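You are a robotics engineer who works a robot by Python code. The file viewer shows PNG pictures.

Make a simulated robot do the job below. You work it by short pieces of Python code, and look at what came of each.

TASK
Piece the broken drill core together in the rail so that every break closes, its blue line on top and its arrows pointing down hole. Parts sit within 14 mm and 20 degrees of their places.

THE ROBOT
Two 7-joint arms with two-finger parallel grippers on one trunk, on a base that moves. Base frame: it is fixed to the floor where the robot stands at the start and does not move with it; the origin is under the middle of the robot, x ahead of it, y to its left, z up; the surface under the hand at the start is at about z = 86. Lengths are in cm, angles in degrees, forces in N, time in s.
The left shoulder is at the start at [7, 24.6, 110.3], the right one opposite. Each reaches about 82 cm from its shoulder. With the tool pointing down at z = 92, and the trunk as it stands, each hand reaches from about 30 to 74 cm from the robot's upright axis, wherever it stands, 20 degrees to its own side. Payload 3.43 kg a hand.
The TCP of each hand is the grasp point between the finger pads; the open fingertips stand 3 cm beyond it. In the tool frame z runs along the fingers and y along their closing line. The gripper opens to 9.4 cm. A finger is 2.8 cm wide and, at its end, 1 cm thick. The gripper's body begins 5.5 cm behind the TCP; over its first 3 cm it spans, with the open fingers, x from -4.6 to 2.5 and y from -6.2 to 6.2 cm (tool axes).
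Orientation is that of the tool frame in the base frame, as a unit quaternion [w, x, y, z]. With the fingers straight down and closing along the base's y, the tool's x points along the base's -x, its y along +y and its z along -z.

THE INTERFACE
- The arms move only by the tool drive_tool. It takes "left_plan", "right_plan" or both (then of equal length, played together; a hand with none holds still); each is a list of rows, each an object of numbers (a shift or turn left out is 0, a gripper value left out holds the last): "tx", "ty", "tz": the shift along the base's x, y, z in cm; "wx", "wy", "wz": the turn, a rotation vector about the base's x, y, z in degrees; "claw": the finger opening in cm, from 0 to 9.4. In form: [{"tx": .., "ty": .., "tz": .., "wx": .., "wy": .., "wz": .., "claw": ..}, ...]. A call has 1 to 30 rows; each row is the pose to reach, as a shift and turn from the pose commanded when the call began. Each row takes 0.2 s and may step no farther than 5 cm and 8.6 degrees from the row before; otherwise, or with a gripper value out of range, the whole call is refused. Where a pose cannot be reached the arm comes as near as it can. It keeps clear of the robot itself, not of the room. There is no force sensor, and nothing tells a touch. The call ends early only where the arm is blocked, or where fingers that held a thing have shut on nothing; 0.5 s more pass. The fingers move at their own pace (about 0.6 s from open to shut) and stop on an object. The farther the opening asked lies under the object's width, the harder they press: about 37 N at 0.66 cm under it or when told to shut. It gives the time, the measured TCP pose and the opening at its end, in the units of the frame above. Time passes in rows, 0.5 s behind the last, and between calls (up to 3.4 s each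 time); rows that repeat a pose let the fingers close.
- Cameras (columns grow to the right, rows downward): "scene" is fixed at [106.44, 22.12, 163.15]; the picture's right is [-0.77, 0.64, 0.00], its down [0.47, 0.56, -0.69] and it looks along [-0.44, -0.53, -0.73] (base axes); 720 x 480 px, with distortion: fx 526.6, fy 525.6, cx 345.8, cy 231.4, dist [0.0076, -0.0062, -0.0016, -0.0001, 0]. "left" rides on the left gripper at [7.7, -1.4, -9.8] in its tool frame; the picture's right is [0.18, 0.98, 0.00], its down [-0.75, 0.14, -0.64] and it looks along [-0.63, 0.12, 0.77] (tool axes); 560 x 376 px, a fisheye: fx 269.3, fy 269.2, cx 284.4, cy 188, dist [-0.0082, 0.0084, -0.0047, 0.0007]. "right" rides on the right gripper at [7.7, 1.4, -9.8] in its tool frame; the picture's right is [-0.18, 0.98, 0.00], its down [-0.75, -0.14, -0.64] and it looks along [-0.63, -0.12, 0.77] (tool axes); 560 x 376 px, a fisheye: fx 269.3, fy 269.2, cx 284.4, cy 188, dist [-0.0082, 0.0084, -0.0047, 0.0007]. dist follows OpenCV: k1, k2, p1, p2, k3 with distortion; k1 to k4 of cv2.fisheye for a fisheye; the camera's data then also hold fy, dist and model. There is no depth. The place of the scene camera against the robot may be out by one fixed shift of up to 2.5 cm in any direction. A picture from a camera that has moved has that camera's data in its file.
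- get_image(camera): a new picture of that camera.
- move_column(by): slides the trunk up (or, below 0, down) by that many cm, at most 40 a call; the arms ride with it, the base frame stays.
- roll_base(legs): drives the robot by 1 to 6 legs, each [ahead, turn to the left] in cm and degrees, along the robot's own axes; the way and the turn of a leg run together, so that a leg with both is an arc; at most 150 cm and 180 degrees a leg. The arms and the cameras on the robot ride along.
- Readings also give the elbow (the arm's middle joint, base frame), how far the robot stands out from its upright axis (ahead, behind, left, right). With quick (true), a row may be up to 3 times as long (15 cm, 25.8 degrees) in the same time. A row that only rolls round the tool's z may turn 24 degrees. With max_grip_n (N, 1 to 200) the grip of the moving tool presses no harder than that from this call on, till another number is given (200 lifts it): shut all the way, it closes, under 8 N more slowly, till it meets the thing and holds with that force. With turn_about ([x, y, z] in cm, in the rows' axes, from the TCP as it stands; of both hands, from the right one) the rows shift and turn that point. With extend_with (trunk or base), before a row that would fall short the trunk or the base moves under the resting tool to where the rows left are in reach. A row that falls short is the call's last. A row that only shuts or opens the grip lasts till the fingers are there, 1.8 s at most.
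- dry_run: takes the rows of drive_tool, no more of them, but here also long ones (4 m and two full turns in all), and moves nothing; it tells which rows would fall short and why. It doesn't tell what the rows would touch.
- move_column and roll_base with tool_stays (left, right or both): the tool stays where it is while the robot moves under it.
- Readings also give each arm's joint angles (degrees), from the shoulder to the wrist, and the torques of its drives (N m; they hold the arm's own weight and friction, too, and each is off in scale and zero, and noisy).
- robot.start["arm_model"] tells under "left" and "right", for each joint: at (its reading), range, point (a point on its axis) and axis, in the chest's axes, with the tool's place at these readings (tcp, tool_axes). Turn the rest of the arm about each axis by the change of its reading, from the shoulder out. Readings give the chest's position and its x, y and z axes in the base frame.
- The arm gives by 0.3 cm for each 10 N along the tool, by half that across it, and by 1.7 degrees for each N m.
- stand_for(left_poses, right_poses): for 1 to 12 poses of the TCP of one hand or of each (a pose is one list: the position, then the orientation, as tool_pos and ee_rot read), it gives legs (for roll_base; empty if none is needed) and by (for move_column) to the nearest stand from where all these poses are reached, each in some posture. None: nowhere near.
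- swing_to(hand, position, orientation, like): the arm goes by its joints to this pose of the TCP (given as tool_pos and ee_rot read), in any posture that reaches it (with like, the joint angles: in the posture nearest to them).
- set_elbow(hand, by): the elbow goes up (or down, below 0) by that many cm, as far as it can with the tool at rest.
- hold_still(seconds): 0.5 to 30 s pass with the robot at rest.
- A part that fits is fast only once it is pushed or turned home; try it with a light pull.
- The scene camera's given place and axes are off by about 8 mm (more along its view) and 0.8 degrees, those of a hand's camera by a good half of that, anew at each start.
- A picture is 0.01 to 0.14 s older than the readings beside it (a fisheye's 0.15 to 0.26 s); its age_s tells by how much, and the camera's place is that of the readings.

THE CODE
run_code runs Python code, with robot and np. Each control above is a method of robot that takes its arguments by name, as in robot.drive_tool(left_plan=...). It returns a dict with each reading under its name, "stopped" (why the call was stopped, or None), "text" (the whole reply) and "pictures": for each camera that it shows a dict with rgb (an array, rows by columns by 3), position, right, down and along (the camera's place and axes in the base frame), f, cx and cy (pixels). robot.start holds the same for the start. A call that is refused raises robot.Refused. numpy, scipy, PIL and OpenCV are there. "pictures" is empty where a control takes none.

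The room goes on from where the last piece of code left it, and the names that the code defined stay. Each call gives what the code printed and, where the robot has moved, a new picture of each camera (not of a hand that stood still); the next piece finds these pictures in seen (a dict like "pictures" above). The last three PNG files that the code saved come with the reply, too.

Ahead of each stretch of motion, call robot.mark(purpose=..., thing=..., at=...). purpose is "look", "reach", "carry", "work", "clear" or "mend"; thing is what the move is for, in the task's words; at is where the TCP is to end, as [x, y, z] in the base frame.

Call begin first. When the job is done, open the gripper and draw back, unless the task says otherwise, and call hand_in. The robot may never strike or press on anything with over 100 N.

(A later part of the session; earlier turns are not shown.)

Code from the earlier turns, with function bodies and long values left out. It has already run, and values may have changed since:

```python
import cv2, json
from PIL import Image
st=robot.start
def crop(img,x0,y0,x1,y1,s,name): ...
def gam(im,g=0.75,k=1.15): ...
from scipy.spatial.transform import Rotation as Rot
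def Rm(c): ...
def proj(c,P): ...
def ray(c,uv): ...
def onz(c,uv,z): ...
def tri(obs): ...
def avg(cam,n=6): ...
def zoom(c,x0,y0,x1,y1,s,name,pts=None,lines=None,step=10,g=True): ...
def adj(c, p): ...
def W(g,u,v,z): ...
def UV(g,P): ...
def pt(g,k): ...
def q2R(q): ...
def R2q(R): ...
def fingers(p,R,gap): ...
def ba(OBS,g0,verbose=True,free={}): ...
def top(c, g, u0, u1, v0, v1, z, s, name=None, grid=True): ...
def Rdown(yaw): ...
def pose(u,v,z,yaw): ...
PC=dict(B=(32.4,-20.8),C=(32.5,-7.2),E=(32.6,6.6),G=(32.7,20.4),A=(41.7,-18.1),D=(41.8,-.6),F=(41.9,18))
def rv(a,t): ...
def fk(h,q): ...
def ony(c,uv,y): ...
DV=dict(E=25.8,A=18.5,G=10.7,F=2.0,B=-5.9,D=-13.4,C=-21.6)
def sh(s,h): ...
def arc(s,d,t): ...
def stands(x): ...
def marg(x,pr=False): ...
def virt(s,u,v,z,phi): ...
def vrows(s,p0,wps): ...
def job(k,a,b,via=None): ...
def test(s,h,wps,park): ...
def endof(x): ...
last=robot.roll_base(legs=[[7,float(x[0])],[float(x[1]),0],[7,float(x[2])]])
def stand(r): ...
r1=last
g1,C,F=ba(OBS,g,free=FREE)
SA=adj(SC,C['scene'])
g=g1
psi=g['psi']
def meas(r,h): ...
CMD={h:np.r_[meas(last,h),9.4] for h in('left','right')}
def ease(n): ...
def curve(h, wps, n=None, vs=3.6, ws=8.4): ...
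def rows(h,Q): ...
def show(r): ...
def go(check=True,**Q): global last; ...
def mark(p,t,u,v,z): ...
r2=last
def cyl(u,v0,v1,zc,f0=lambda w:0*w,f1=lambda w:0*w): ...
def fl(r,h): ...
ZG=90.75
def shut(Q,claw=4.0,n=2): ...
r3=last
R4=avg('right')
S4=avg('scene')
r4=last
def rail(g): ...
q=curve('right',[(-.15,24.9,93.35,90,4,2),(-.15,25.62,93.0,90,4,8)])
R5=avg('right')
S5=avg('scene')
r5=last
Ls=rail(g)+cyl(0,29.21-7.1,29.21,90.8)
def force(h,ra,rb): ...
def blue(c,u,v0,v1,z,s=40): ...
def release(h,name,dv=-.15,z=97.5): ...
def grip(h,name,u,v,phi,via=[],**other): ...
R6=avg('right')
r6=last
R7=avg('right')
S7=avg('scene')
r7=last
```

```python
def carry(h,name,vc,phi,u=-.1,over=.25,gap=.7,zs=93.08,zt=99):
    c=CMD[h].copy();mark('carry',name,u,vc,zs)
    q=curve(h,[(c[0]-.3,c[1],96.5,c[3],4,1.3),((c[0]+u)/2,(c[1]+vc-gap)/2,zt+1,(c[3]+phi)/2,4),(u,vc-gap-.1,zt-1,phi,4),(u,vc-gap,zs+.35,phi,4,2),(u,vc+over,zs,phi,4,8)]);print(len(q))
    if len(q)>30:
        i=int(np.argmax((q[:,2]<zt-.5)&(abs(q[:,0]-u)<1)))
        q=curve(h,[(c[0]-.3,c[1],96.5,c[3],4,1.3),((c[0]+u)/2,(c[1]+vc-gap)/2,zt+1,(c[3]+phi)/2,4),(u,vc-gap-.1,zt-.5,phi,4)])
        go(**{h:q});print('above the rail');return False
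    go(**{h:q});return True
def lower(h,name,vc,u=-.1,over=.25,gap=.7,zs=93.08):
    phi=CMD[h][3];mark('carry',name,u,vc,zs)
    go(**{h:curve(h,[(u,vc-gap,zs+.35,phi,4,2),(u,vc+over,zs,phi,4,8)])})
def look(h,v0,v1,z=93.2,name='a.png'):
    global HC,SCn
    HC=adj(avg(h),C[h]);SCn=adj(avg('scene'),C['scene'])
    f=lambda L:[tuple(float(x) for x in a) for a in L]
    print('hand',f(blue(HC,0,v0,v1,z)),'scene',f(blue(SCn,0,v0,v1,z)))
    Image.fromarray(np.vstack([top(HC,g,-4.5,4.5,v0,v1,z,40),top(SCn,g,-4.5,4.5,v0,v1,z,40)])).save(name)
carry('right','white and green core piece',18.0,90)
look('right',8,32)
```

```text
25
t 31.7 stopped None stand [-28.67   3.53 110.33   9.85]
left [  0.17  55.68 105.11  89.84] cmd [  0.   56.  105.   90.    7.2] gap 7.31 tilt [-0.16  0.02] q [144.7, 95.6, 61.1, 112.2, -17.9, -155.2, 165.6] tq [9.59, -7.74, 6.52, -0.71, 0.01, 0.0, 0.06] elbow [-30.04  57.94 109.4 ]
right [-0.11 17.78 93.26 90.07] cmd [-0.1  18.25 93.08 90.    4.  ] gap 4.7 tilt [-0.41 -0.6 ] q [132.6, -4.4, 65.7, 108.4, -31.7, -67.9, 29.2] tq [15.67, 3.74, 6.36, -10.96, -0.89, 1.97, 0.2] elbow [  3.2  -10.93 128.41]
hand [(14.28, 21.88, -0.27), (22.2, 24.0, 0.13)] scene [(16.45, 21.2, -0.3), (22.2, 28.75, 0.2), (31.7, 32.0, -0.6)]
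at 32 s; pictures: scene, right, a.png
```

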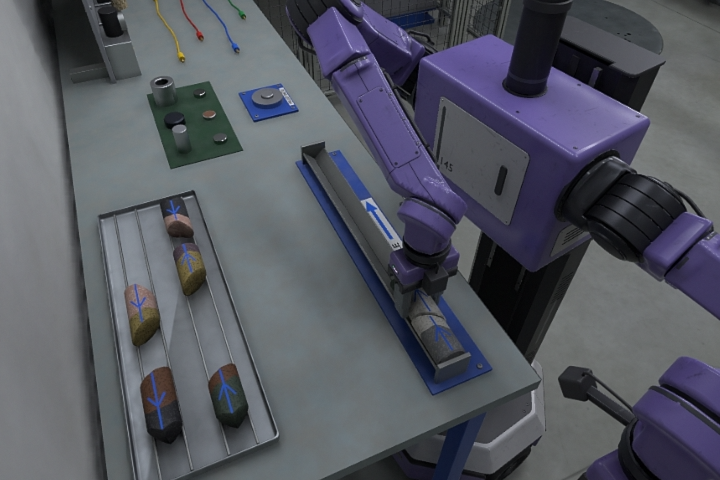

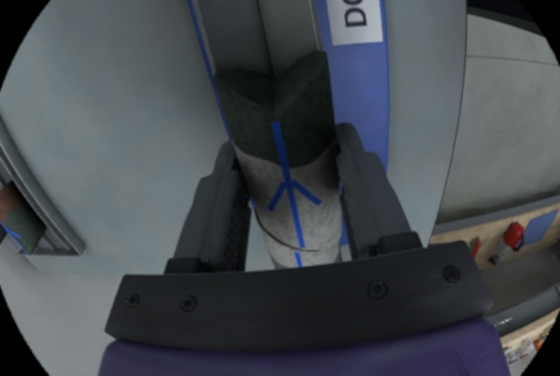

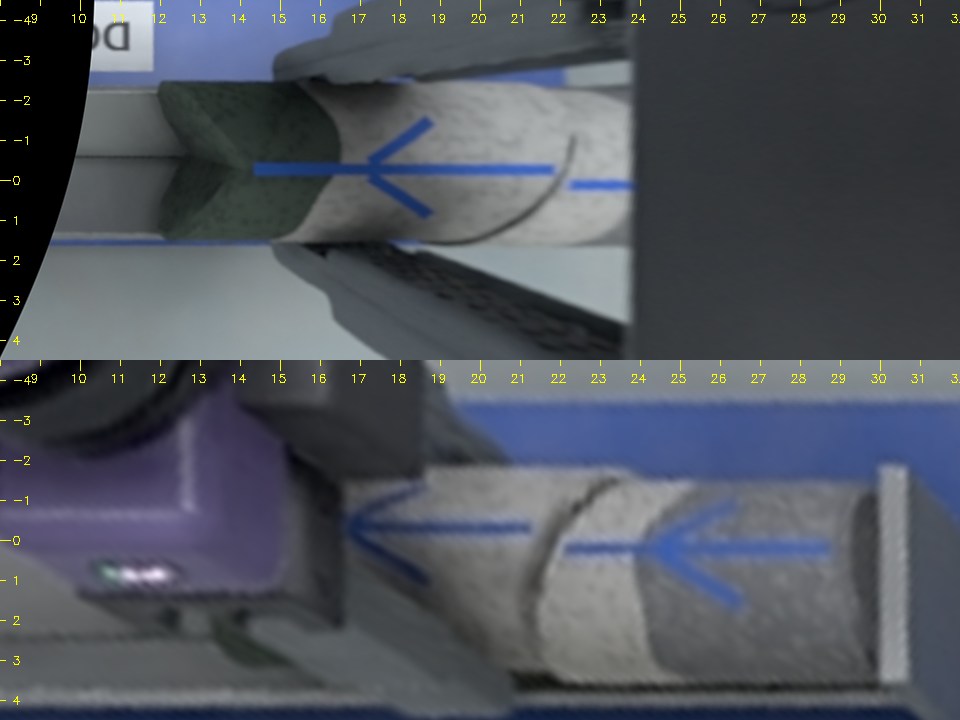

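```python
def release(h,name,d=(0,-.12,0),z=97.5):
    c=CMD[h].copy();c[:3]+=d;mark('clear',name,c[0],c[1],z)
    Q=[c.copy(),c.copy()] if abs(d[0])+abs(d[2])>.01 else []
    Q+=[[*c[:4],6.6]]+[[c[0],c[1],c[2]+(z-c[2])*t,c[3],7.2] for t in(.12,.45,.82,1)]
    go(**{h:np.array(Q)})
release('right','white and green core piece',d=(.13,-.15,-.17))
look('right',8,32)
print(CMD)
ql=curve('left',[(24,30,100,89.6,7.2),(32.7,20.1,95.5,89.6,7.2),(32.7,20.1,ZG,89.6,7.2,1.8)])
qr=curve('right',[(20,-18,102,90,7.2)],n=len(ql))
print(len(ql),np.linalg.norm((ql-qr)[:,:2],axis=1).min(),robot.dry_run(left_plan=rows('left',ql),right_plan=rows('right',qr))['text'])
```

```text
t 33.8 stopped None stand [-28.69   3.81 110.35   9.89]
left [  0.01  55.92 104.96  89.91] cmd [  0.   56.  105.   90.    7.2] gap 7.31 tilt [-0.18 -0.14] q [144.6, 95.6, 61.1, 112.2, -17.9, -155.1, 165.6] tq [9.48, -8.68, 6.51, -1.29, 0.02, -0.01, 0.08] elbow [-30.04  57.94 109.4 ]
right [ 0.05 18.23 97.35 90.17] cmd [ 0.03 18.1  97.5  90.    7.2 ] gap 7.19 tilt [-0.09 -0.07] q [136.2, -1.6, 68.7, 107.1, -25.9, -73.0, 28.0] tq [13.98, 3.94, 3.8, -5.7, 0.03, -0.09, -0.07] elbow [  2.08 -11.99 130.39]
hand [(13.9, 21.32, 0.15), (22.15, 28.98, 0.18)] scene [(12.15, 12.38, 0.28), (14.22, 21.18, 0.18), (22.2, 28.75, 0.2), (31.7, 32.0, -0.6)]
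{'left': array([  0. ,  56. , 105. ,  90. ,   7.2]), 'right': array([ 0.03, 18.1 , 97.5 , 90.  ,  7.2 ])}
19 35.925874636157786 every row is in reach
at 34 s; pictures: scene, right, a.png
```

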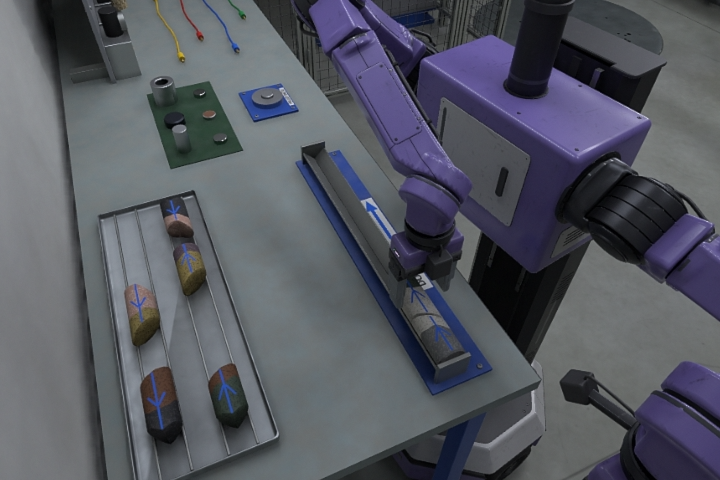

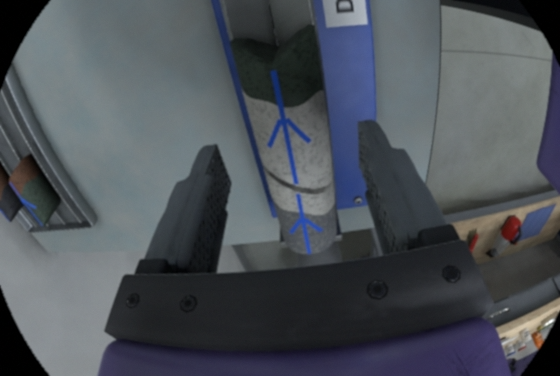

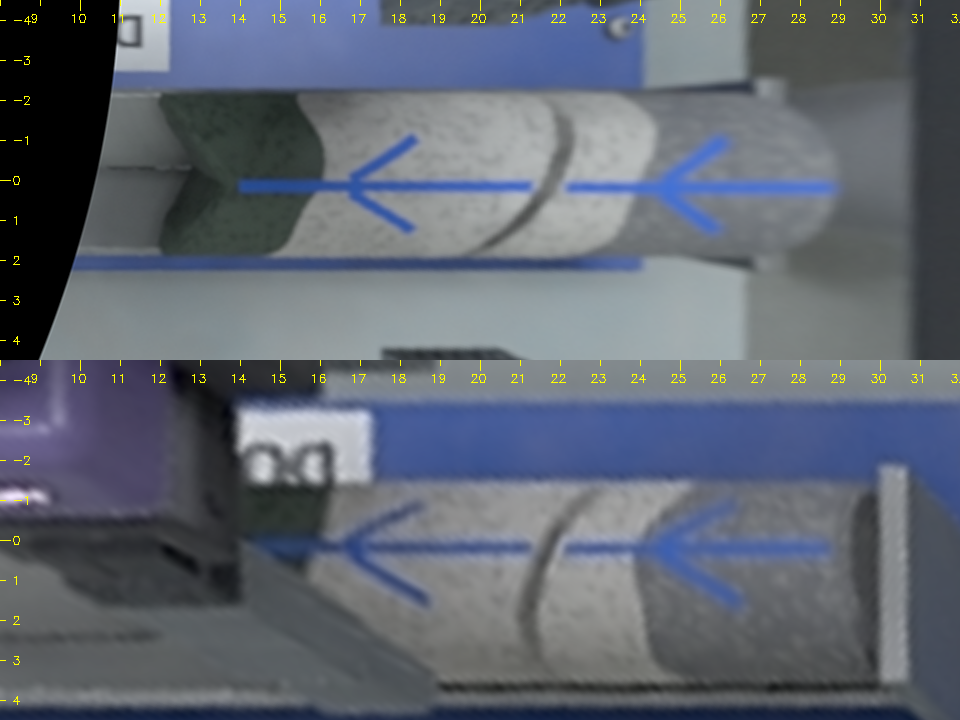

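```python
CMD['left'][:4]=[.11,55.98,105.02,89.86]
grip('left','green and brown core piece',32.7,20.05,89.6,via=[(24,30,100,89.6,7.2)],right=[(20,-18,102,90,7.2)])
L8=adj(avg('left'),C['left']);S8=adj(avg('scene'),C['scene']);r8=last
print(blue(L8,32.7,14,27,90.88),blue(S8,0,10,30,93.2))
top(L8,g,28,46,11,28,90.88,45,'a.png');top(S8,g,-4.5,4.5,8,32,93.2,40,'b.png');
```

```text
21
t 39.1 stopped None stand [-28.65   3.77 110.34   9.89]
left [32.74 20.   90.97 89.91] cmd [32.7  20.05 90.75 89.6   4.  ] gap 4.69 tilt [-0.09 -0.07] q [100.6, 4.6, 65.4, 47.9, -36.7, -96.0, 147.9] tq [27.24, 1.18, 4.66, -4.3, 0.13, -0.11, 0.07] elbow [  2.14  33.8  114.47]
right [ 20.16 -17.9  102.04  90.17] cmd [ 20.  -18.  102.   90.    7.2] gap 7.19 tilt [-0.09 -0.07] q [147.4, 61.8, 42.3, 113.8, -33.3, -104.2, -7.2] tq [14.13, -4.31, 5.42, -3.32, -0.1, -0.01, -0.03] elbow [ -3.28 -41.69 122.01]
[(np.float64(16.77), np.float64(24.22), 32.7)] [(np.float64(25.62), np.float64(28.72), 0.2)]
at 39 s; pictures: scene, right, left, a.png, b.png
```

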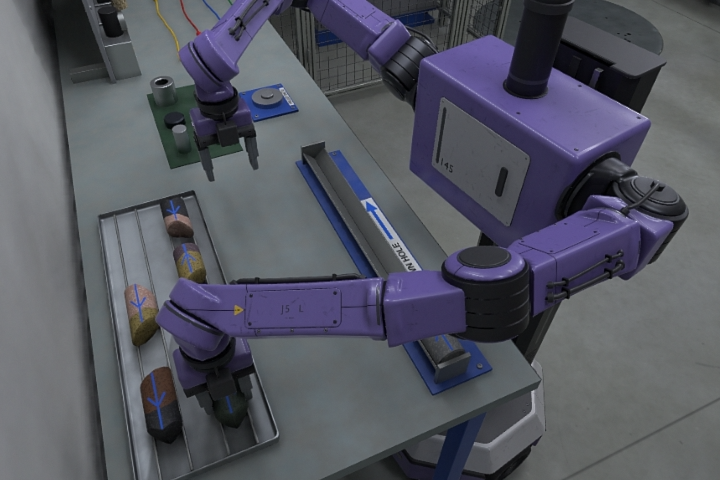

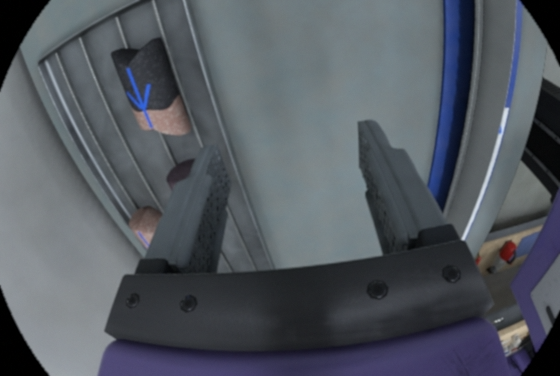

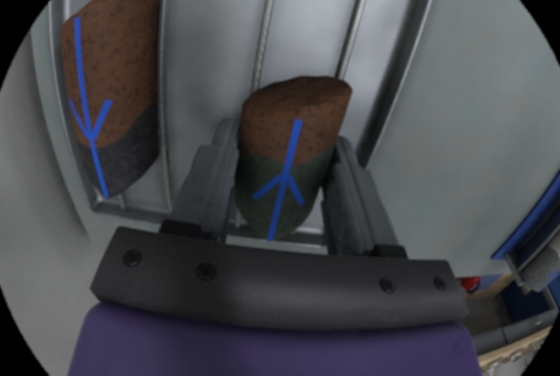

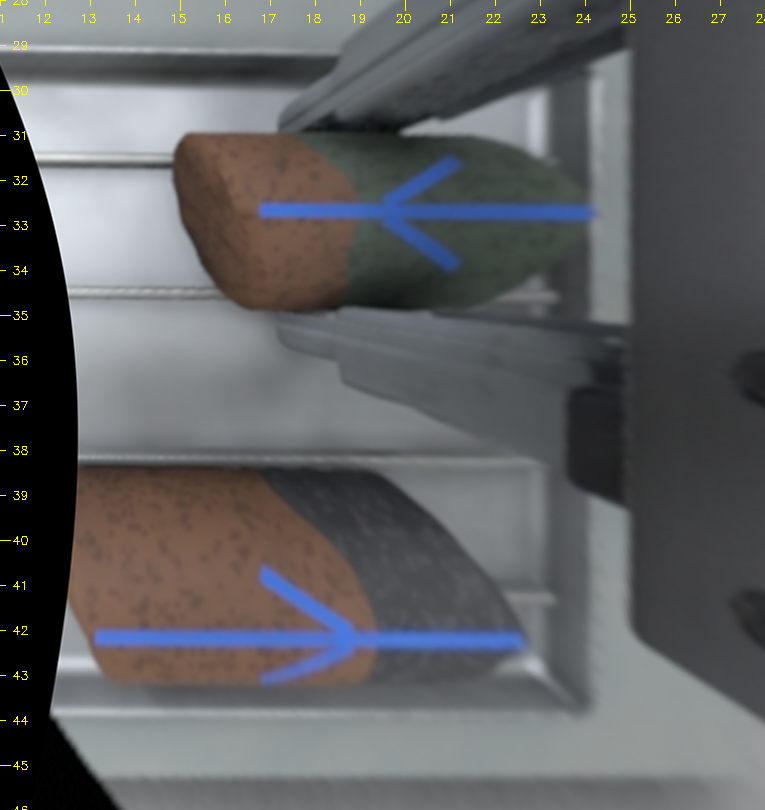

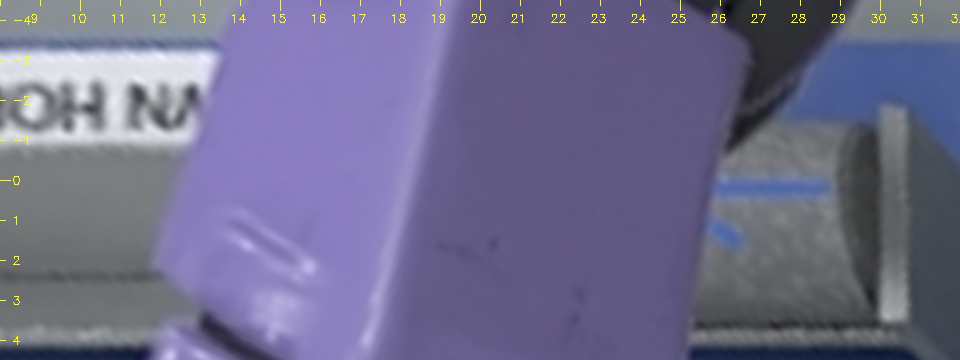

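```python
carry('left','green and brown core piece',9.6,90,u=.03,over=.55,zs=92.98)
look('left',0,26)
```

```text
21
t 43.7 stopped None stand [-28.68   3.27 110.4    9.84]
left [-0.05  9.27 93.15 89.91] cmd [ 0.03 10.15 92.98 90.    4.  ] gap 4.69 tilt [-0.32 -0.53] q [155.8, 1.5, 50.4, 129.0, -18.1, -46.1, 163.5] tq [13.38, 3.56, -1.85, -1.78, -1.22, -2.14, 0.06] elbow [-12.1   30.35 135.89]
right [ 20.08 -18.17 101.97  90.07] cmd [ 20.  -18.  102.   90.    7.2] gap 7.19 tilt [-0.07  0.09] q [147.3, 61.9, 42.3, 113.8, -33.4, -104.2, -7.2] tq [14.36, -3.89, 5.22, -3.32, -0.02, -0.03, -0.07] elbow [ -3.58 -41.87 122.28]
hand [(6.1, 13.78, -0.15)] scene [(5.82, 6.22, -0.35), (7.75, 21.22, 0.08), (22.2, 26.0, 0.2)]
at 44 s; pictures: scene, right, left, a.png
```

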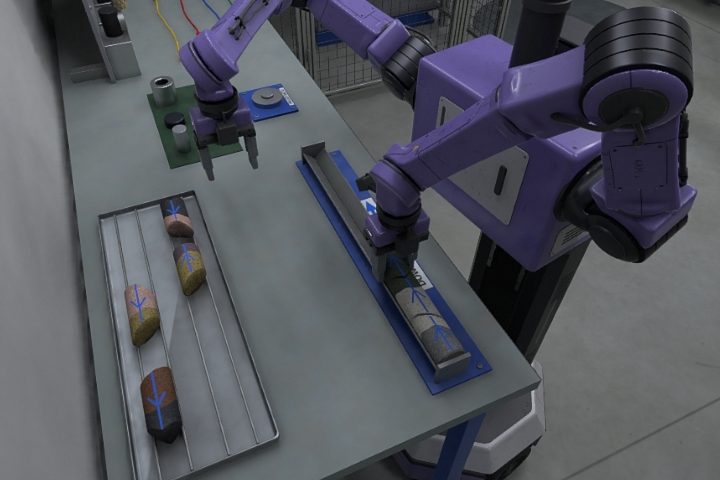

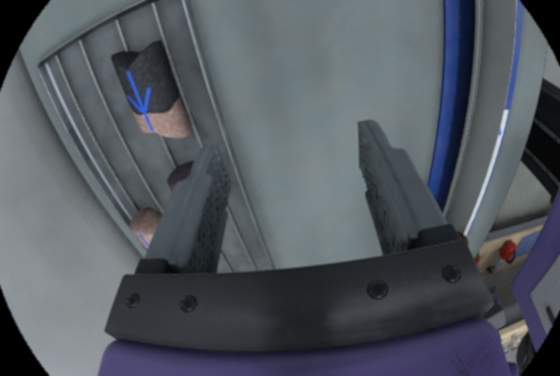

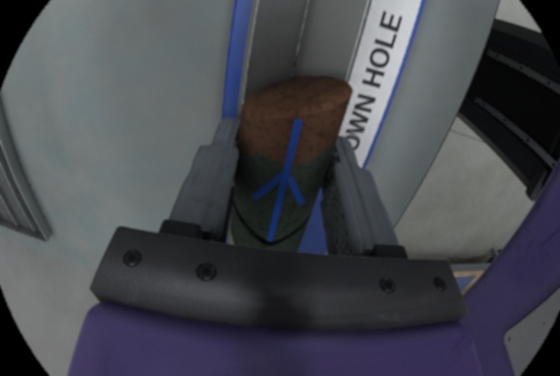

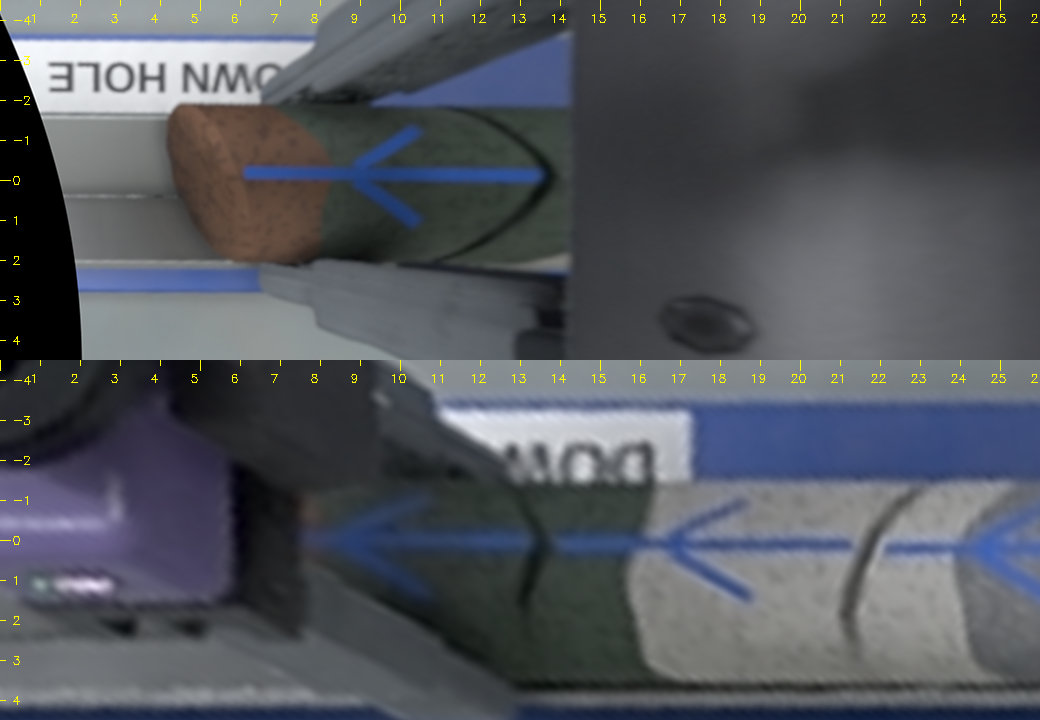

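```python
r9=last
def release(h,name,d=(0,-.12,0),z=97.5):
    c=CMD[h].copy();c[:3]+=d;mark('clear',name,c[0],c[1],z)
    Q=[c.copy(),[*c[:4],6.6]]+[[c[0],c[1],c[2]+(z-c[2])*t,c[3],7.2] for t in(.12,.45,.82,1)]
    go(**{h:np.array(Q)})
release('left','green and brown core piece',d=(0,-.4,0))
print(force('left',last,r9))
look('left',0,31)
zoom(HC,200,40,380,270,4,'b.png')
```

```text
t 45.7 stopped None stand [-28.73   3.71 110.29   9.89]
left [ 0.06  9.6  97.66 89.91] cmd [ 0.03  9.75 97.5  90.    7.2 ] gap 7.19 tilt [0.09 0.07] q [159.9, 6.5, 53.4, 127.7, -12.4, -56.3, 165.0] tq [11.55, 4.39, 2.08, -7.87, 0.0, -0.01, 0.03] elbow [-14.61  32.04 137.01]
right [ 20.12 -17.86 102.03  90.17] cmd [ 20.  -18.  102.   90.    7.2] gap 7.19 tilt [-0.18 -0.14] q [147.4, 61.8, 42.3, 113.8, -33.3, -104.2, -7.2] tq [14.23, -4.01, 5.48, -3.44, -0.03, 0.01, -0.06] elbow [ -3.57 -41.7  121.99]
(array([ 0.71, 12.82, -7.6 ]), array([ 2.96,  1.64,  1.01,  1.95, -0.29,  0.14,  0.03]))
hand [(6.15, 13.72, -0.07), (14.12, 20.85, 0.0)] scene [(6.2, 13.62, 0.05), (13.85, 21.18, 0.13), (22.2, 28.75, 0.2)]
at 46 s; pictures: scene, right, left, a.png, b.png
```

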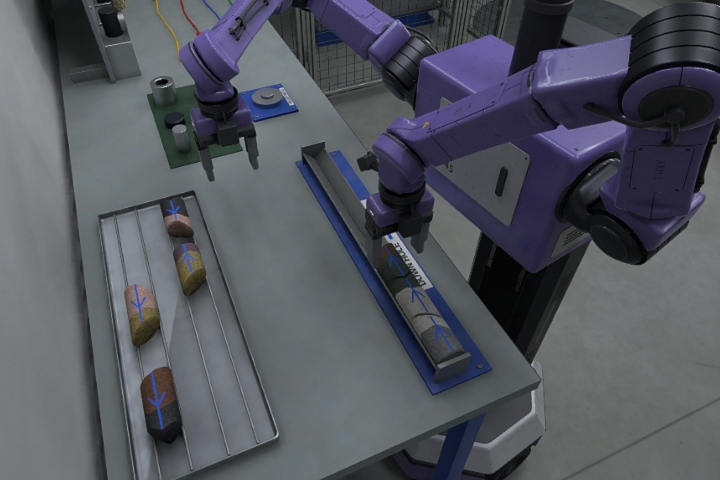

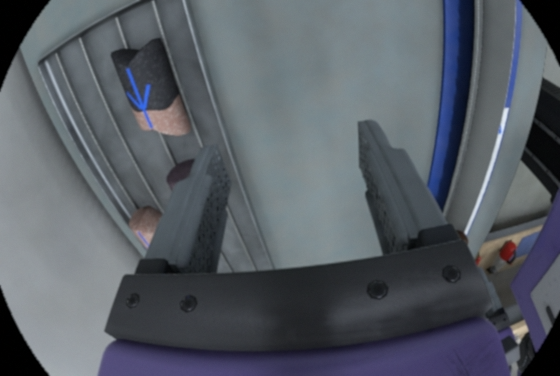

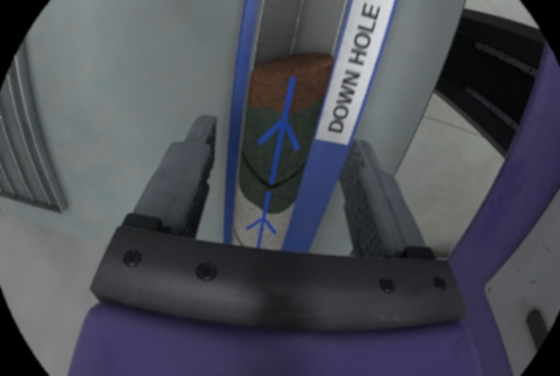

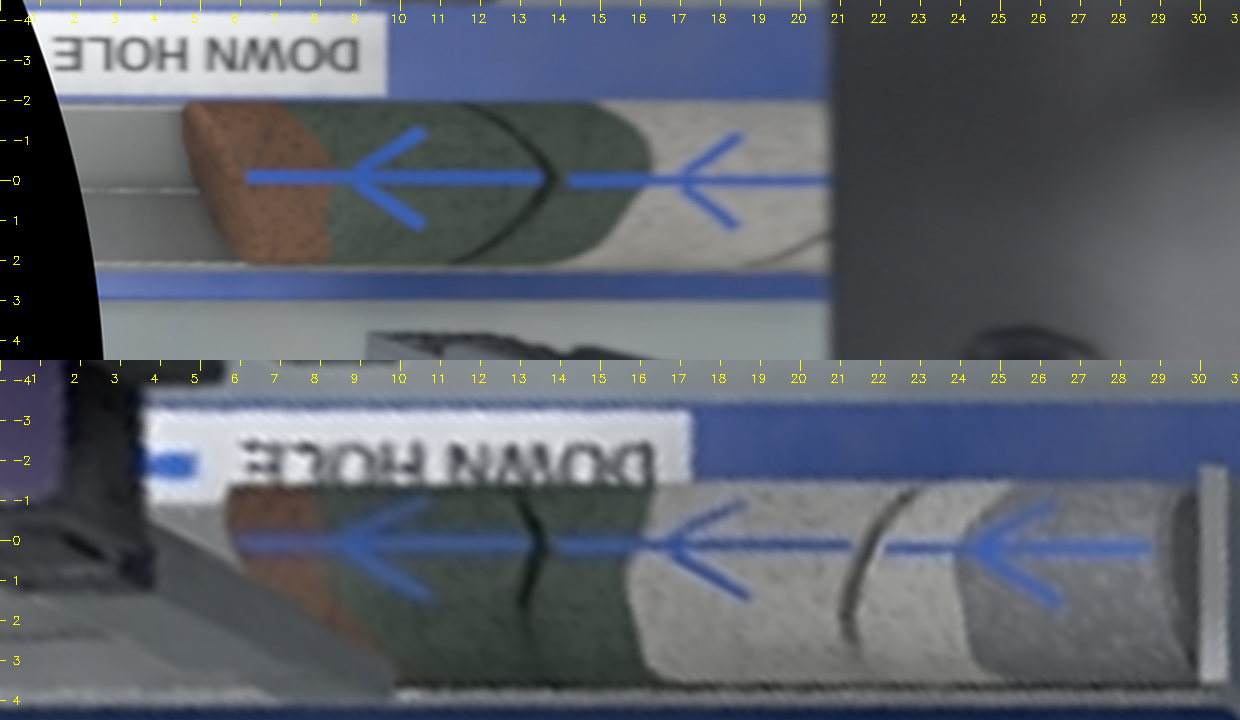

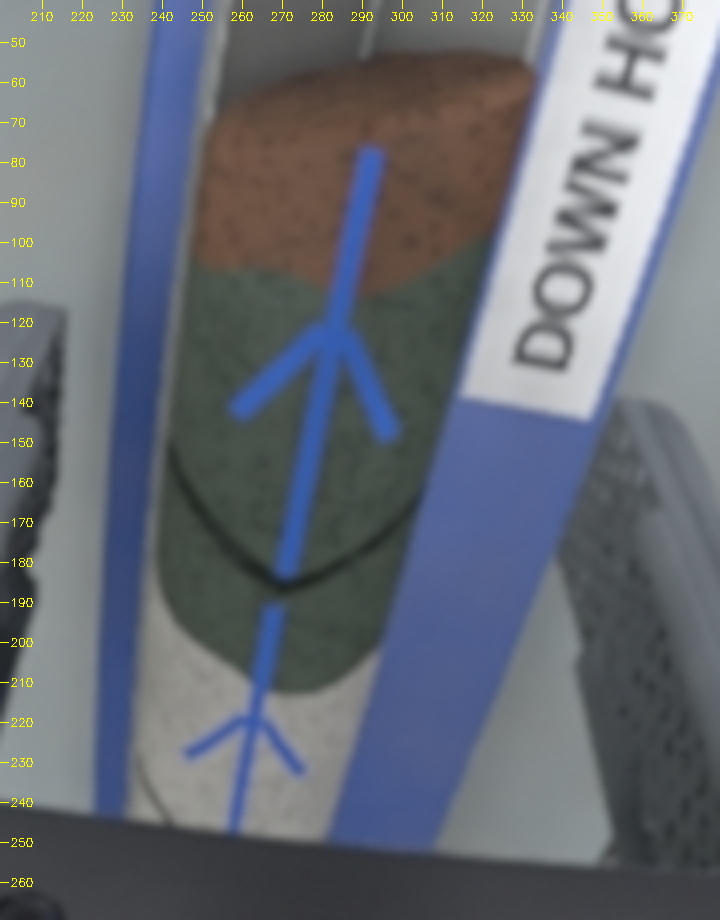

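```python
r10=last
def gfeat(h,q):
    p,R,P,Ax=fk(h,q);pts=[(P[2],2),(P[3],3),(P[4],4),(P[5],4),(P[1]+Ax[2]*20*(1 if h=='right' else -1),2)]
    X=np.zeros((7,len(pts)))
    for j,(c,n) in enumerate(pts):
        for i in range(n): X[i,j]=np.cross(Ax[i],(c-P[i])/100)[2]*9.81
    return X
D=[('left',r) for r in(st,r1,r2,r4,r8,r10)]+[('right',r) for r in(st,r1,r2,r3,r6,r7,r8,r10)]
X=np.vstack([gfeat(h,r[h+'_joint angles']) for h,r in D]);y=np.concatenate([r[h+'_joint torques'] for h,r in D])
mm=np.linalg.lstsq(X,y,rcond=1e-3)[0];print(mm);print((y-X@mm).reshape(-1,7))
def force(h,rb):
    q=rb[h+'_joint angles'];p,R,P,Ax=fk(h,q);p=p+R[:,2]*3
    J=np.cross(Ax,(p-P)/100);w=1/np.array([.7,.5,.35,.35,.15,.15,.15])
    dt=np.array(rb[h+'_joint torques'])-gfeat(h,q)@mm
    f=np.linalg.lstsq(J*w[:,None],dt*w,rcond=None)[0];fb=f@np.array(rb['chest axes'])
    return Rot.from_euler('z',-psi,degrees=True).apply(fb),dt-J@f
rA=dict(r5);rA['right_joint angles']=[132.6,-4.4,65.7,108.4,-31.7,-67.9,29.2];rA['right_joint torques']=[15.67,3.74,6.36,-10.96,-0.89,1.97,0.2]
for n,h,r in(('E air','right',r4),('E',"right",r5),('A','right',rA),('G','left',r9)): print(n,force(h,r))
```

```text
[ 4.13 -2.01 -4.15  4.46  9.48]
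[[ 2.34 -1.9  -0.26 -0.73  0.02  0.07  0.04]
 [ 3.29 -2.18 -0.11 -0.58  0.03  0.04  0.03]
 [ 1.63  2.97 -1.62 -0.05  0.03  0.01  0.06]
 [ 2.46  3.28 -1.96  0.15 -0.02  0.06  0.03]
 [ 2.44  0.36 -1.7  -0.16  0.13 -0.11  0.07]
 [ 3.22 -0.19 -0.53 -0.97  0.   -0.01  0.03]
 [ 1.47  1.91  1.18  1.87 -0.03 -0.01  0.01]
 [ 1.78  1.49  1.01  1.72 -0.08 -0.04  0.02]
 [ 2.53 -1.45  0.45  1.83 -0.11  0.08 -0.04]
 [ 1.03 -1.53  0.6   1.24  0.01  0.06 -0.04]
 [ 0.87 -3.68 -2.16  0.9   0.03 -0.09 -0.01]
 [ 1.19  0.98 -2.2   0.89 -0.06  0.09 -0.06]
 [ 2.33  3.11 -2.73  0.85 -0.1  -0.01 -0.03]
 [ 2.43  3.41 -2.67  0.73 -0.03  0.01 -0.06]]
E air (array([ 1.14,  1.41, -5.13]), array([ 2.76, -1.82, -0.3 , -0.62,  0.16, -0.13, -0.11]))
E (array([ 1.99, 10.11, -8.13]), array([ 2.48, -2.3 , -0.49, -1.17,  0.35, -0.2 ,  0.09]))
A (array([ 4.47, 14.86, -6.87]), array([ 3.41, -2.35, -0.66, -1.09,  0.45, -0.1 ,  0.2 ]))
G (array([ 0.59, 13.58, -0.9 ]), array([ 4.09, -0.33,  0.16,  1.01, -0.24,  0.31,  0.06]))
at 46 s; pictures: none, as the robot has not moved
```

```python
s=stand(last);PC.update(F=(42.1,17.55),B=(32.42,-21.1),D=(41.95,-.9),C=(32.5,-7.4));DV.update(F=.5,B=-8,D=-15.8,C=-24.3)
for hd in(-10,-11,-12,-13):
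    t=(s[0],s[1],hd);print(hd,[(k,round(float(np.linalg.norm(sh(t,h)-PC[k])),1),round(float(np.linalg.norm(sh(t,h)-[0,DV[k]])),1)) for k,h in(('F','left'),('B','right'))])
def turn(h,name,hd):
    global last
    s=stand(last);d=hd-s[3];a=np.radians(d);M=np.array([[np.cos(a),-np.sin(a)],[np.sin(a),np.cos(a)]])
    e=s[:2]+M@(CMD[h][:2]-s[:2]);mark('reach',name,e[0],e[1],CMD[h][2])
    off={k:CMD[k][:4]-meas(last,k) for k in CMD}
    last=robot.roll_base(legs=[[0,float(d)]])
    for k in CMD:
        m=meas(last,k);m[3]+=360*round((CMD[k][3]+d-m[3])/360);CMD[k][[0,1,3]]=m[[0,1,3]]
    show(last)
turn('left','brown and dark core piece',-11.3)
```

```text
-10 [('F', 60.4, 31.6), ('B', 58.5, 29.5)]
-11 [('F', 59.9, 31.2), ('B', 59.0, 29.9)]
-12 [('F', 59.5, 30.8), ('B', 59.4, 30.3)]
-13 [('F', 59.1, 30.4), ('B', 59.9, 30.7)]
t 47.6 stopped None stand [-28.75   3.54 110.33 -11.08]
left [ 0.19 -1.1  97.57 68.95] cmd [ 0.19 -1.1  97.5  68.95  7.2 ] gap 7.19 tilt [ 0.2  -0.16] q [159.9, 6.4, 53.3, 127.8, -12.4, -56.2, 164.9] tq [11.17, 4.48, 2.21, -7.95, -0.01, 0.05, 0.03] elbow [ -5.67  25.4  137.14]
right [  9.   -34.   102.18  68.79] cmd [  9.   -34.   102.    68.79   7.2 ] gap 7.19 tilt [0.26 0.25] q [147.5, 62.1, 42.2, 113.9, -33.5, -104.0, -6.9] tq [14.68, -3.65, 5.55, -3.23, -0.08, 0.02, -0.01] elbow [-21.65 -47.7  122.24]
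at 48 s; pictures: scene, right, left
```

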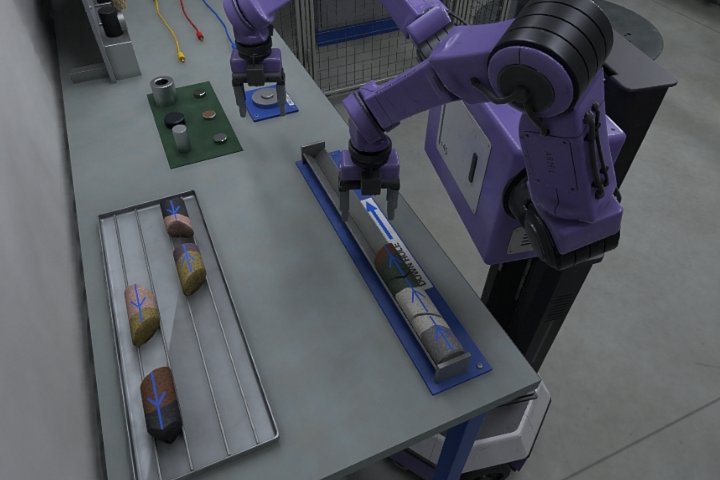

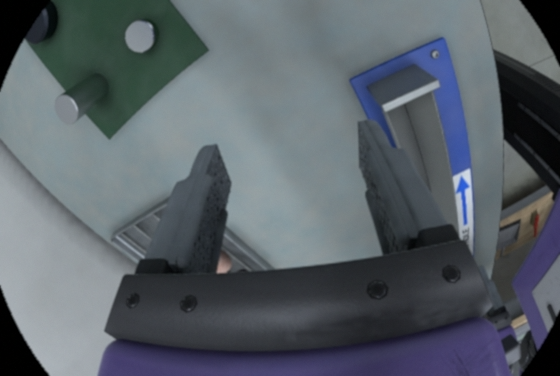

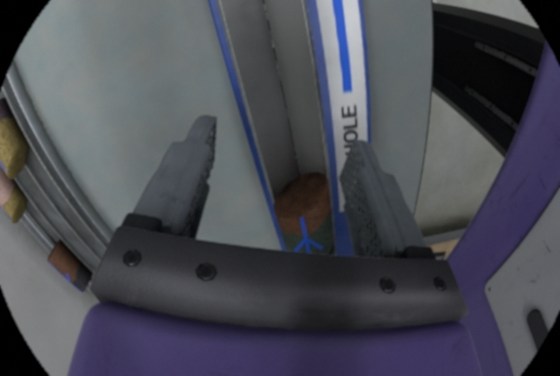

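```python
def chain(h,wps): return robot.dry_run(**{h+'_plan':rows(h,[list(w)+[7.2] for w in wps])})['text']
t=chain('left',job('F',90,-90));print(t);assert 'every' in t
print(chain('right',job('B',90,-90)))
grip('left','brown and dark core piece',42.12,17.45,89.5,via=[(26,10,99,85,7.2)])
L9=adj(avg('left'),C['left']);r11=last
print(blue(L9,42.1,11,25,90.88))
top(L9,g,37,47,9,26,90.88,45,'a.png');
```

```text
every row is in reach
right hand would fall short: row 5, 6, 7 (row 5: the arm would meet the other arm; short by 7.3 cm and 38.0 degrees; the last pose is in reach with the trunk moved by -15.0 cm; with extend_with the robot looks for a place from which the rows are in reach)
20
t 52.1 stopped None stand [-28.71   3.58 110.34 -11.07]
left [42.02 17.63 90.8  89.34] cmd [42.12 17.45 90.75 89.5   4.  ] gap 4.69 tilt [0.34 0.11] q [111.6, 14.4, 26.7, 46.4, -8.0, -83.9, 133.6] tq [27.63, -1.11, 2.8, -9.04, 0.04, 0.06, 0.01] elbow [ 10.94  27.01 118.49]
right [  9.04 -33.96 102.19  68.79] cmd [  9.   -34.   102.    68.79   7.2 ] gap 7.19 tilt [0.21 0.1 ] q [147.5, 62.1, 42.2, 113.9, -33.5, -104.0, -6.9] tq [14.26, -4.25, 5.59, -3.3, -0.07, -0.04, -0.05] elbow [-21.65 -47.7  122.24]
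[(np.float64(13.18), np.float64(22.7), 41.82)]
at 52 s; pictures: scene, left, a.png
```

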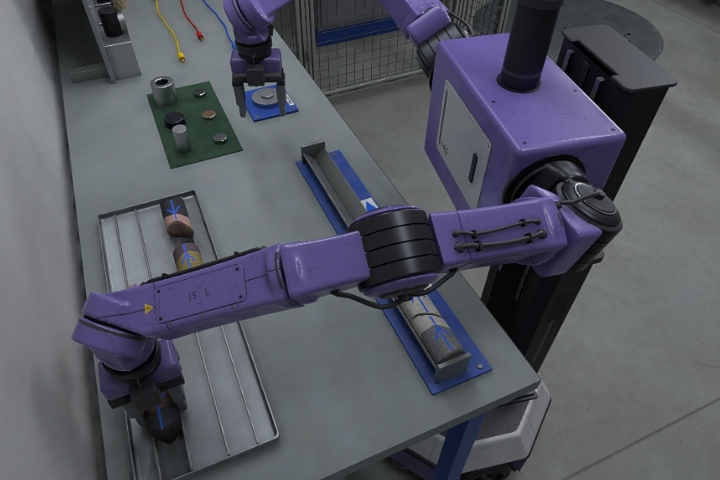

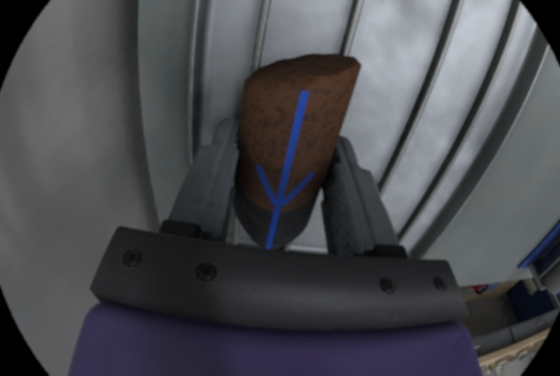

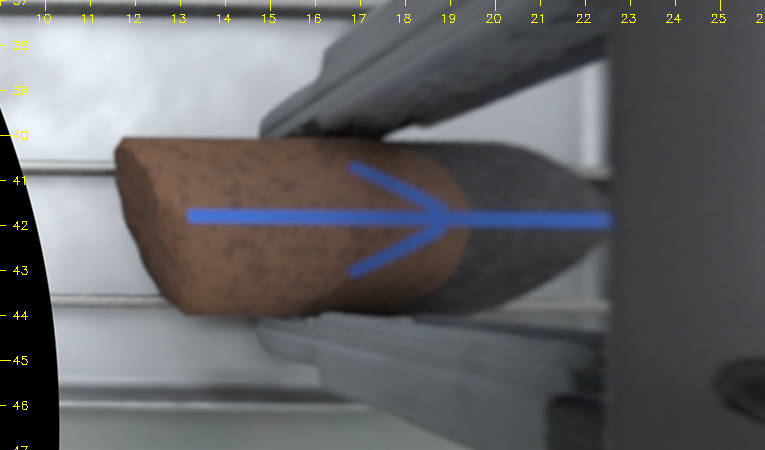

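```python
kw=dict(u=0,over=1.0,gap=.85,zs=93.25)
if not carry('left','brown and dark core piece',1.3,-90,**kw): lower('left','brown and dark core piece',1.3,**kw)
r12=last;look('left',-6,25)
```

```text
33
t 58.1 stopped None stand [-28.68   3.77 110.35 -11.07]
left [ -0.18   0.48  98.6  -89.93] cmd [  0.     0.35  98.5  -90.     4.  ] gap 4.67 tilt [-0.16  0.02] q [128.5, 25.6, 75.1, 129.9, -35.7, -85.0, 40.5] tq [14.97, 1.56, 6.38, -6.99, -0.08, 0.1, -0.03] elbow [  6.25  32.16 126.8 ]
right [  9.07 -34.01 102.02  68.79] cmd [  9.   -34.   102.    68.79   7.2 ] gap 7.19 tilt [0.21 0.1 ] q [147.5, 62.1, 42.2, 113.9, -33.5, -103.9, -6.9] tq [14.56, -4.24, 5.22, -3.42, -0.02, -0.02, -0.01] elbow [-21.65 -47.7  122.24]
above the rail
t 60.3 stopped None stand [-28.64   2.91 110.4  -11.15]
left [  0.08   1.01  93.73 -89.99] cmd [  0.     2.3   93.25 -90.     4.  ] gap 4.7 tilt [-0.51 -1.24] q [123.7, 27.2, 69.6, 134.4, -48.6, -77.7, 41.0] tq [13.45, 2.37, -1.3, 8.0, 3.11, -3.62, 0.18] elbow [  7.43  32.54 124.57]
right [  9.14 -34.61 101.81  68.64] cmd [  9.   -34.   102.    68.79   7.2 ] gap 7.19 tilt [0.26 0.51] q [147.5, 62.2, 42.2, 113.9, -33.5, -103.9, -6.9] tq [14.92, -4.07, 5.46, -3.1, -0.05, -0.05, 0.02] elbow [-21.52 -48.05 121.99]
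hand [(-5.2, 5.07, 0.38), (5.95, 8.9, 0.25)] scene [(-5.22, -4.35, -0.35), (-2.25, 4.65, -0.15), (6.2, 21.28, 0.1), (22.18, 25.0, 0.2)]
at 60 s; pictures: scene, right, left, a.png
```

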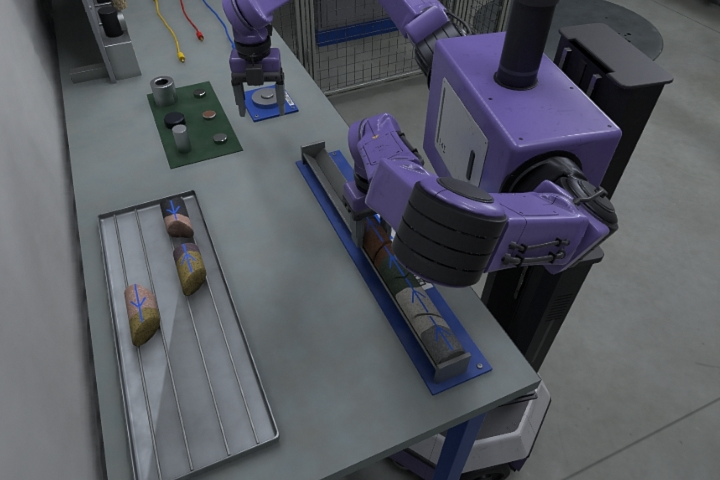

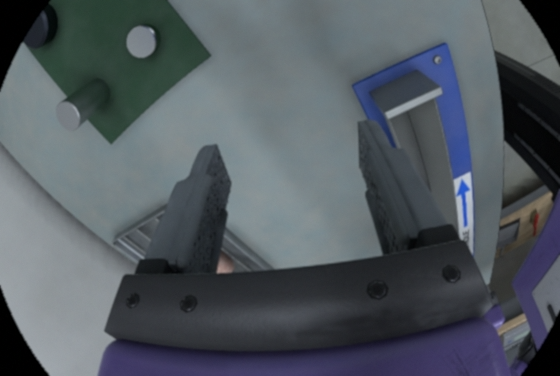

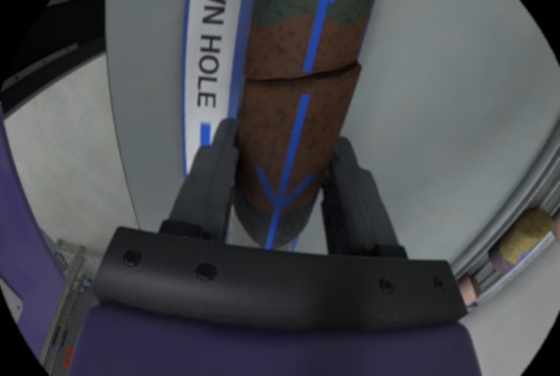

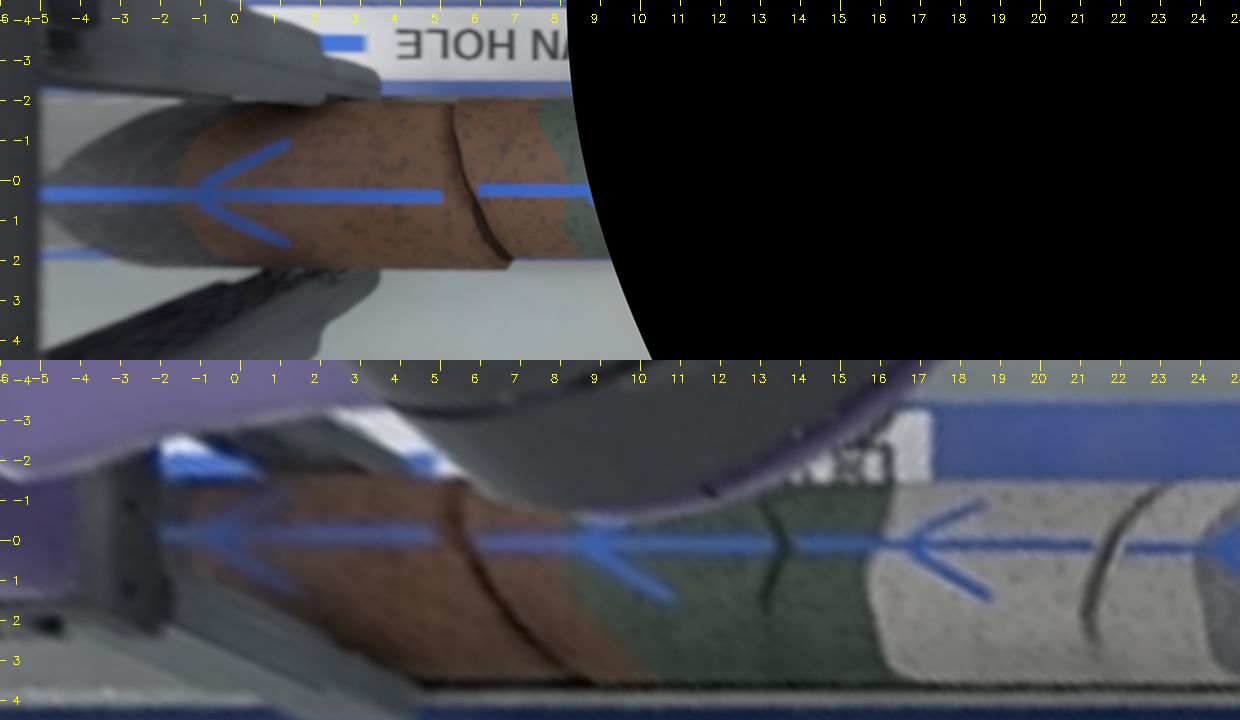

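```python
mark('carry','brown and dark core piece',0,.9,93)
go(left=curve('left',[(0,1.05,93.2,-90,4,6),(0.03,1.0,92.92,-90,4,10)]))
r13=last
release('left','brown and dark core piece',d=(0,0,0))
look('left',-8,22)
```

```text
t 61.7 stopped None stand [-28.79   3.67 110.31 -11.03]
left [  0.05   0.8   93.28 -90.  ] cmd [  0.03   1.    92.92 -90.     4.  ] gap 4.68 tilt [-0.14 -0.39] q [122.5, 24.6, 69.9, 132.6, -48.5, -78.8, 42.3] tq [14.25, 0.84, 4.64, -1.98, 1.03, -0.23, 0.1] elbow [  7.89  31.37 124.17]
right [  9.12 -34.02 102.01  68.79] cmd [  9.   -34.   102.    68.79   7.2 ] gap 7.19 tilt [0.26 0.25] q [147.6, 62.3, 42.1, 114.1, -33.6, -104.0, -6.9] tq [15.11, -3.42, 5.56, -2.88, 0.01, -0.06, -0.07] elbow [-21.52 -48.05 121.99]
t 63.5 stopped None stand [-28.76   3.71 110.35 -11.08]
left [ -0.09   1.15  97.52 -90.09] cmd [  0.03   1.    97.5  -90.     7.2 ] gap 7.19 tilt [-0.44 -0.18] q [127.5, 27.2, 74.0, 131.7, -38.1, -83.8, 40.2] tq [14.16, 1.3, 5.25, -5.78, 0.07, 0.0, 0.06] elbow [  6.42  32.98 126.39]
right [  9.09 -33.95 102.01  68.79] cmd [  9.   -34.   102.    68.79   7.2 ] gap 7.19 tilt [0.16 0.2 ] q [147.6, 62.1, 42.1, 113.8, -33.4, -104.0, -7.0] tq [14.91, -4.51, 5.87, -3.63, 0.04, -0.08, 0.04] elbow [-21.3  -48.   122.39]
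hand [(-4.62, 5.07, 0.18), (5.78, 9.15, 0.28)] scene [(-3.97, 5.0, 0.05), (6.15, 13.62, 0.13), (13.77, 21.22, 0.13)]
at 63 s; pictures: scene, right, left, a.png
```

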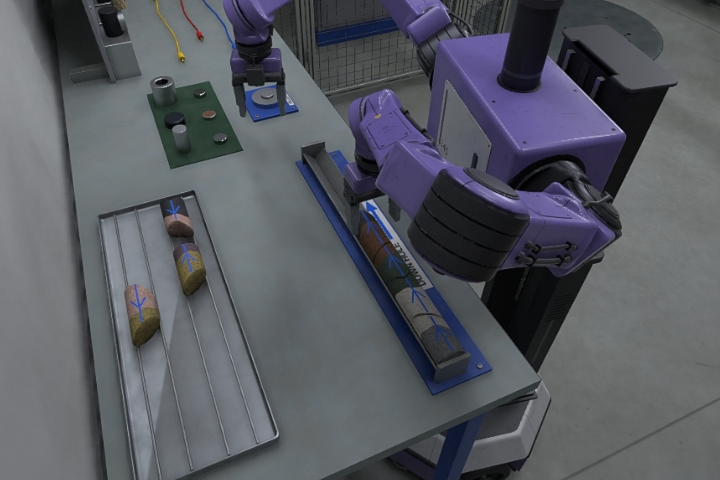

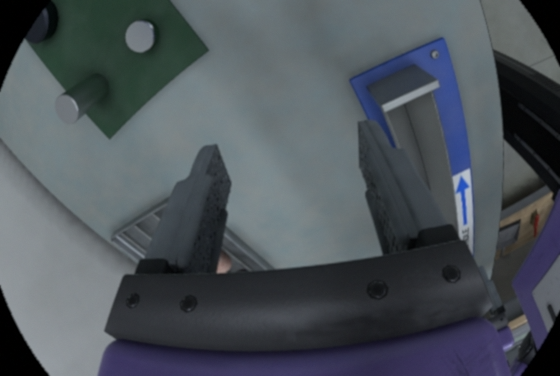

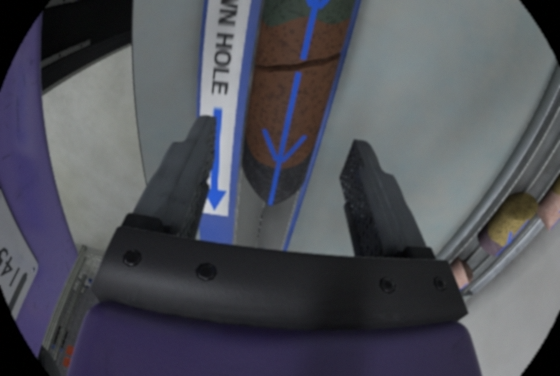

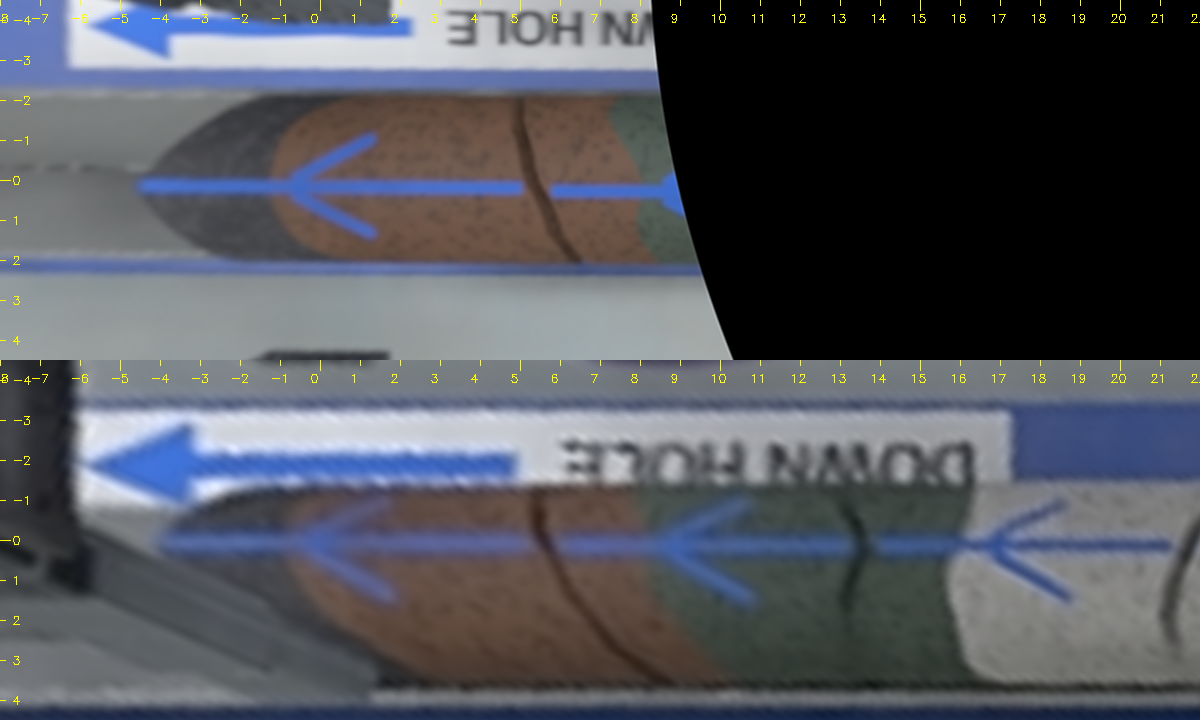

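```python
CMD['right'][:4]=[9.08,-33.98,102.03,68.79]
wp=job('B',90,-90);t=robot.dry_run(right_plan=rows('right',[list(w)+[7.2] for w in wp]),left_plan=rows('left',[(35,18,99,-76,7.2)]*len(wp)))['text'];print(t);assert 'every' in t
grip('right','dark and pink core piece',32.42,-21.1,89.5,via=[],left=[(35,18,99,-76,7.2)])
R9=adj(avg('right'),C['right']);S9=adj(avg('scene'),C['scene']);r14=last
print(blue(R9,32.4,-27,-15,90.88),blue(S9,0,-8,12,93.2))
top(R9,g,27,38,-29,-13,90.88,45,'a.png');top(S9,g,-4.5,4.5,-10,14,93.2,40,'b.png');
```

```text
every row is in reach
15
t 67.0 stopped None stand [-28.73   3.72 110.36 -11.07]
left [ 34.87  18.29  99.32 -76.17] cmd [ 35.   18.   99.  -76.    7.2] gap 7.19 tilt [-0.08  0.08] q [114.4, 39.4, 65.0, 74.3, -36.3, -105.3, -1.6] tq [24.88, -1.44, 6.53, -3.86, -0.08, 0.01, 0.01] elbow [  8.06  38.28 118.88]
right [ 32.49 -21.11  90.81  89.59] cmd [ 32.42 -21.1   90.75  89.5    4.  ] gap 4.69 tilt [0.07 0.48] q [104.0, 11.0, 57.0, 50.2, -31.6, -91.9, -41.9] tq [26.38, 0.5, 3.84, -3.98, -0.02, -0.1, 0.02] elbow [  0.56 -30.06 116.04]
[(np.float64(-23.8), np.float64(-17.77), 32.4)] [(np.float64(-4.03), np.float64(4.97), 0.05), (np.float64(6.15), np.float64(12.0), 0.13)]
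at 67 s; pictures: scene, right, left, a.png, b.png
```

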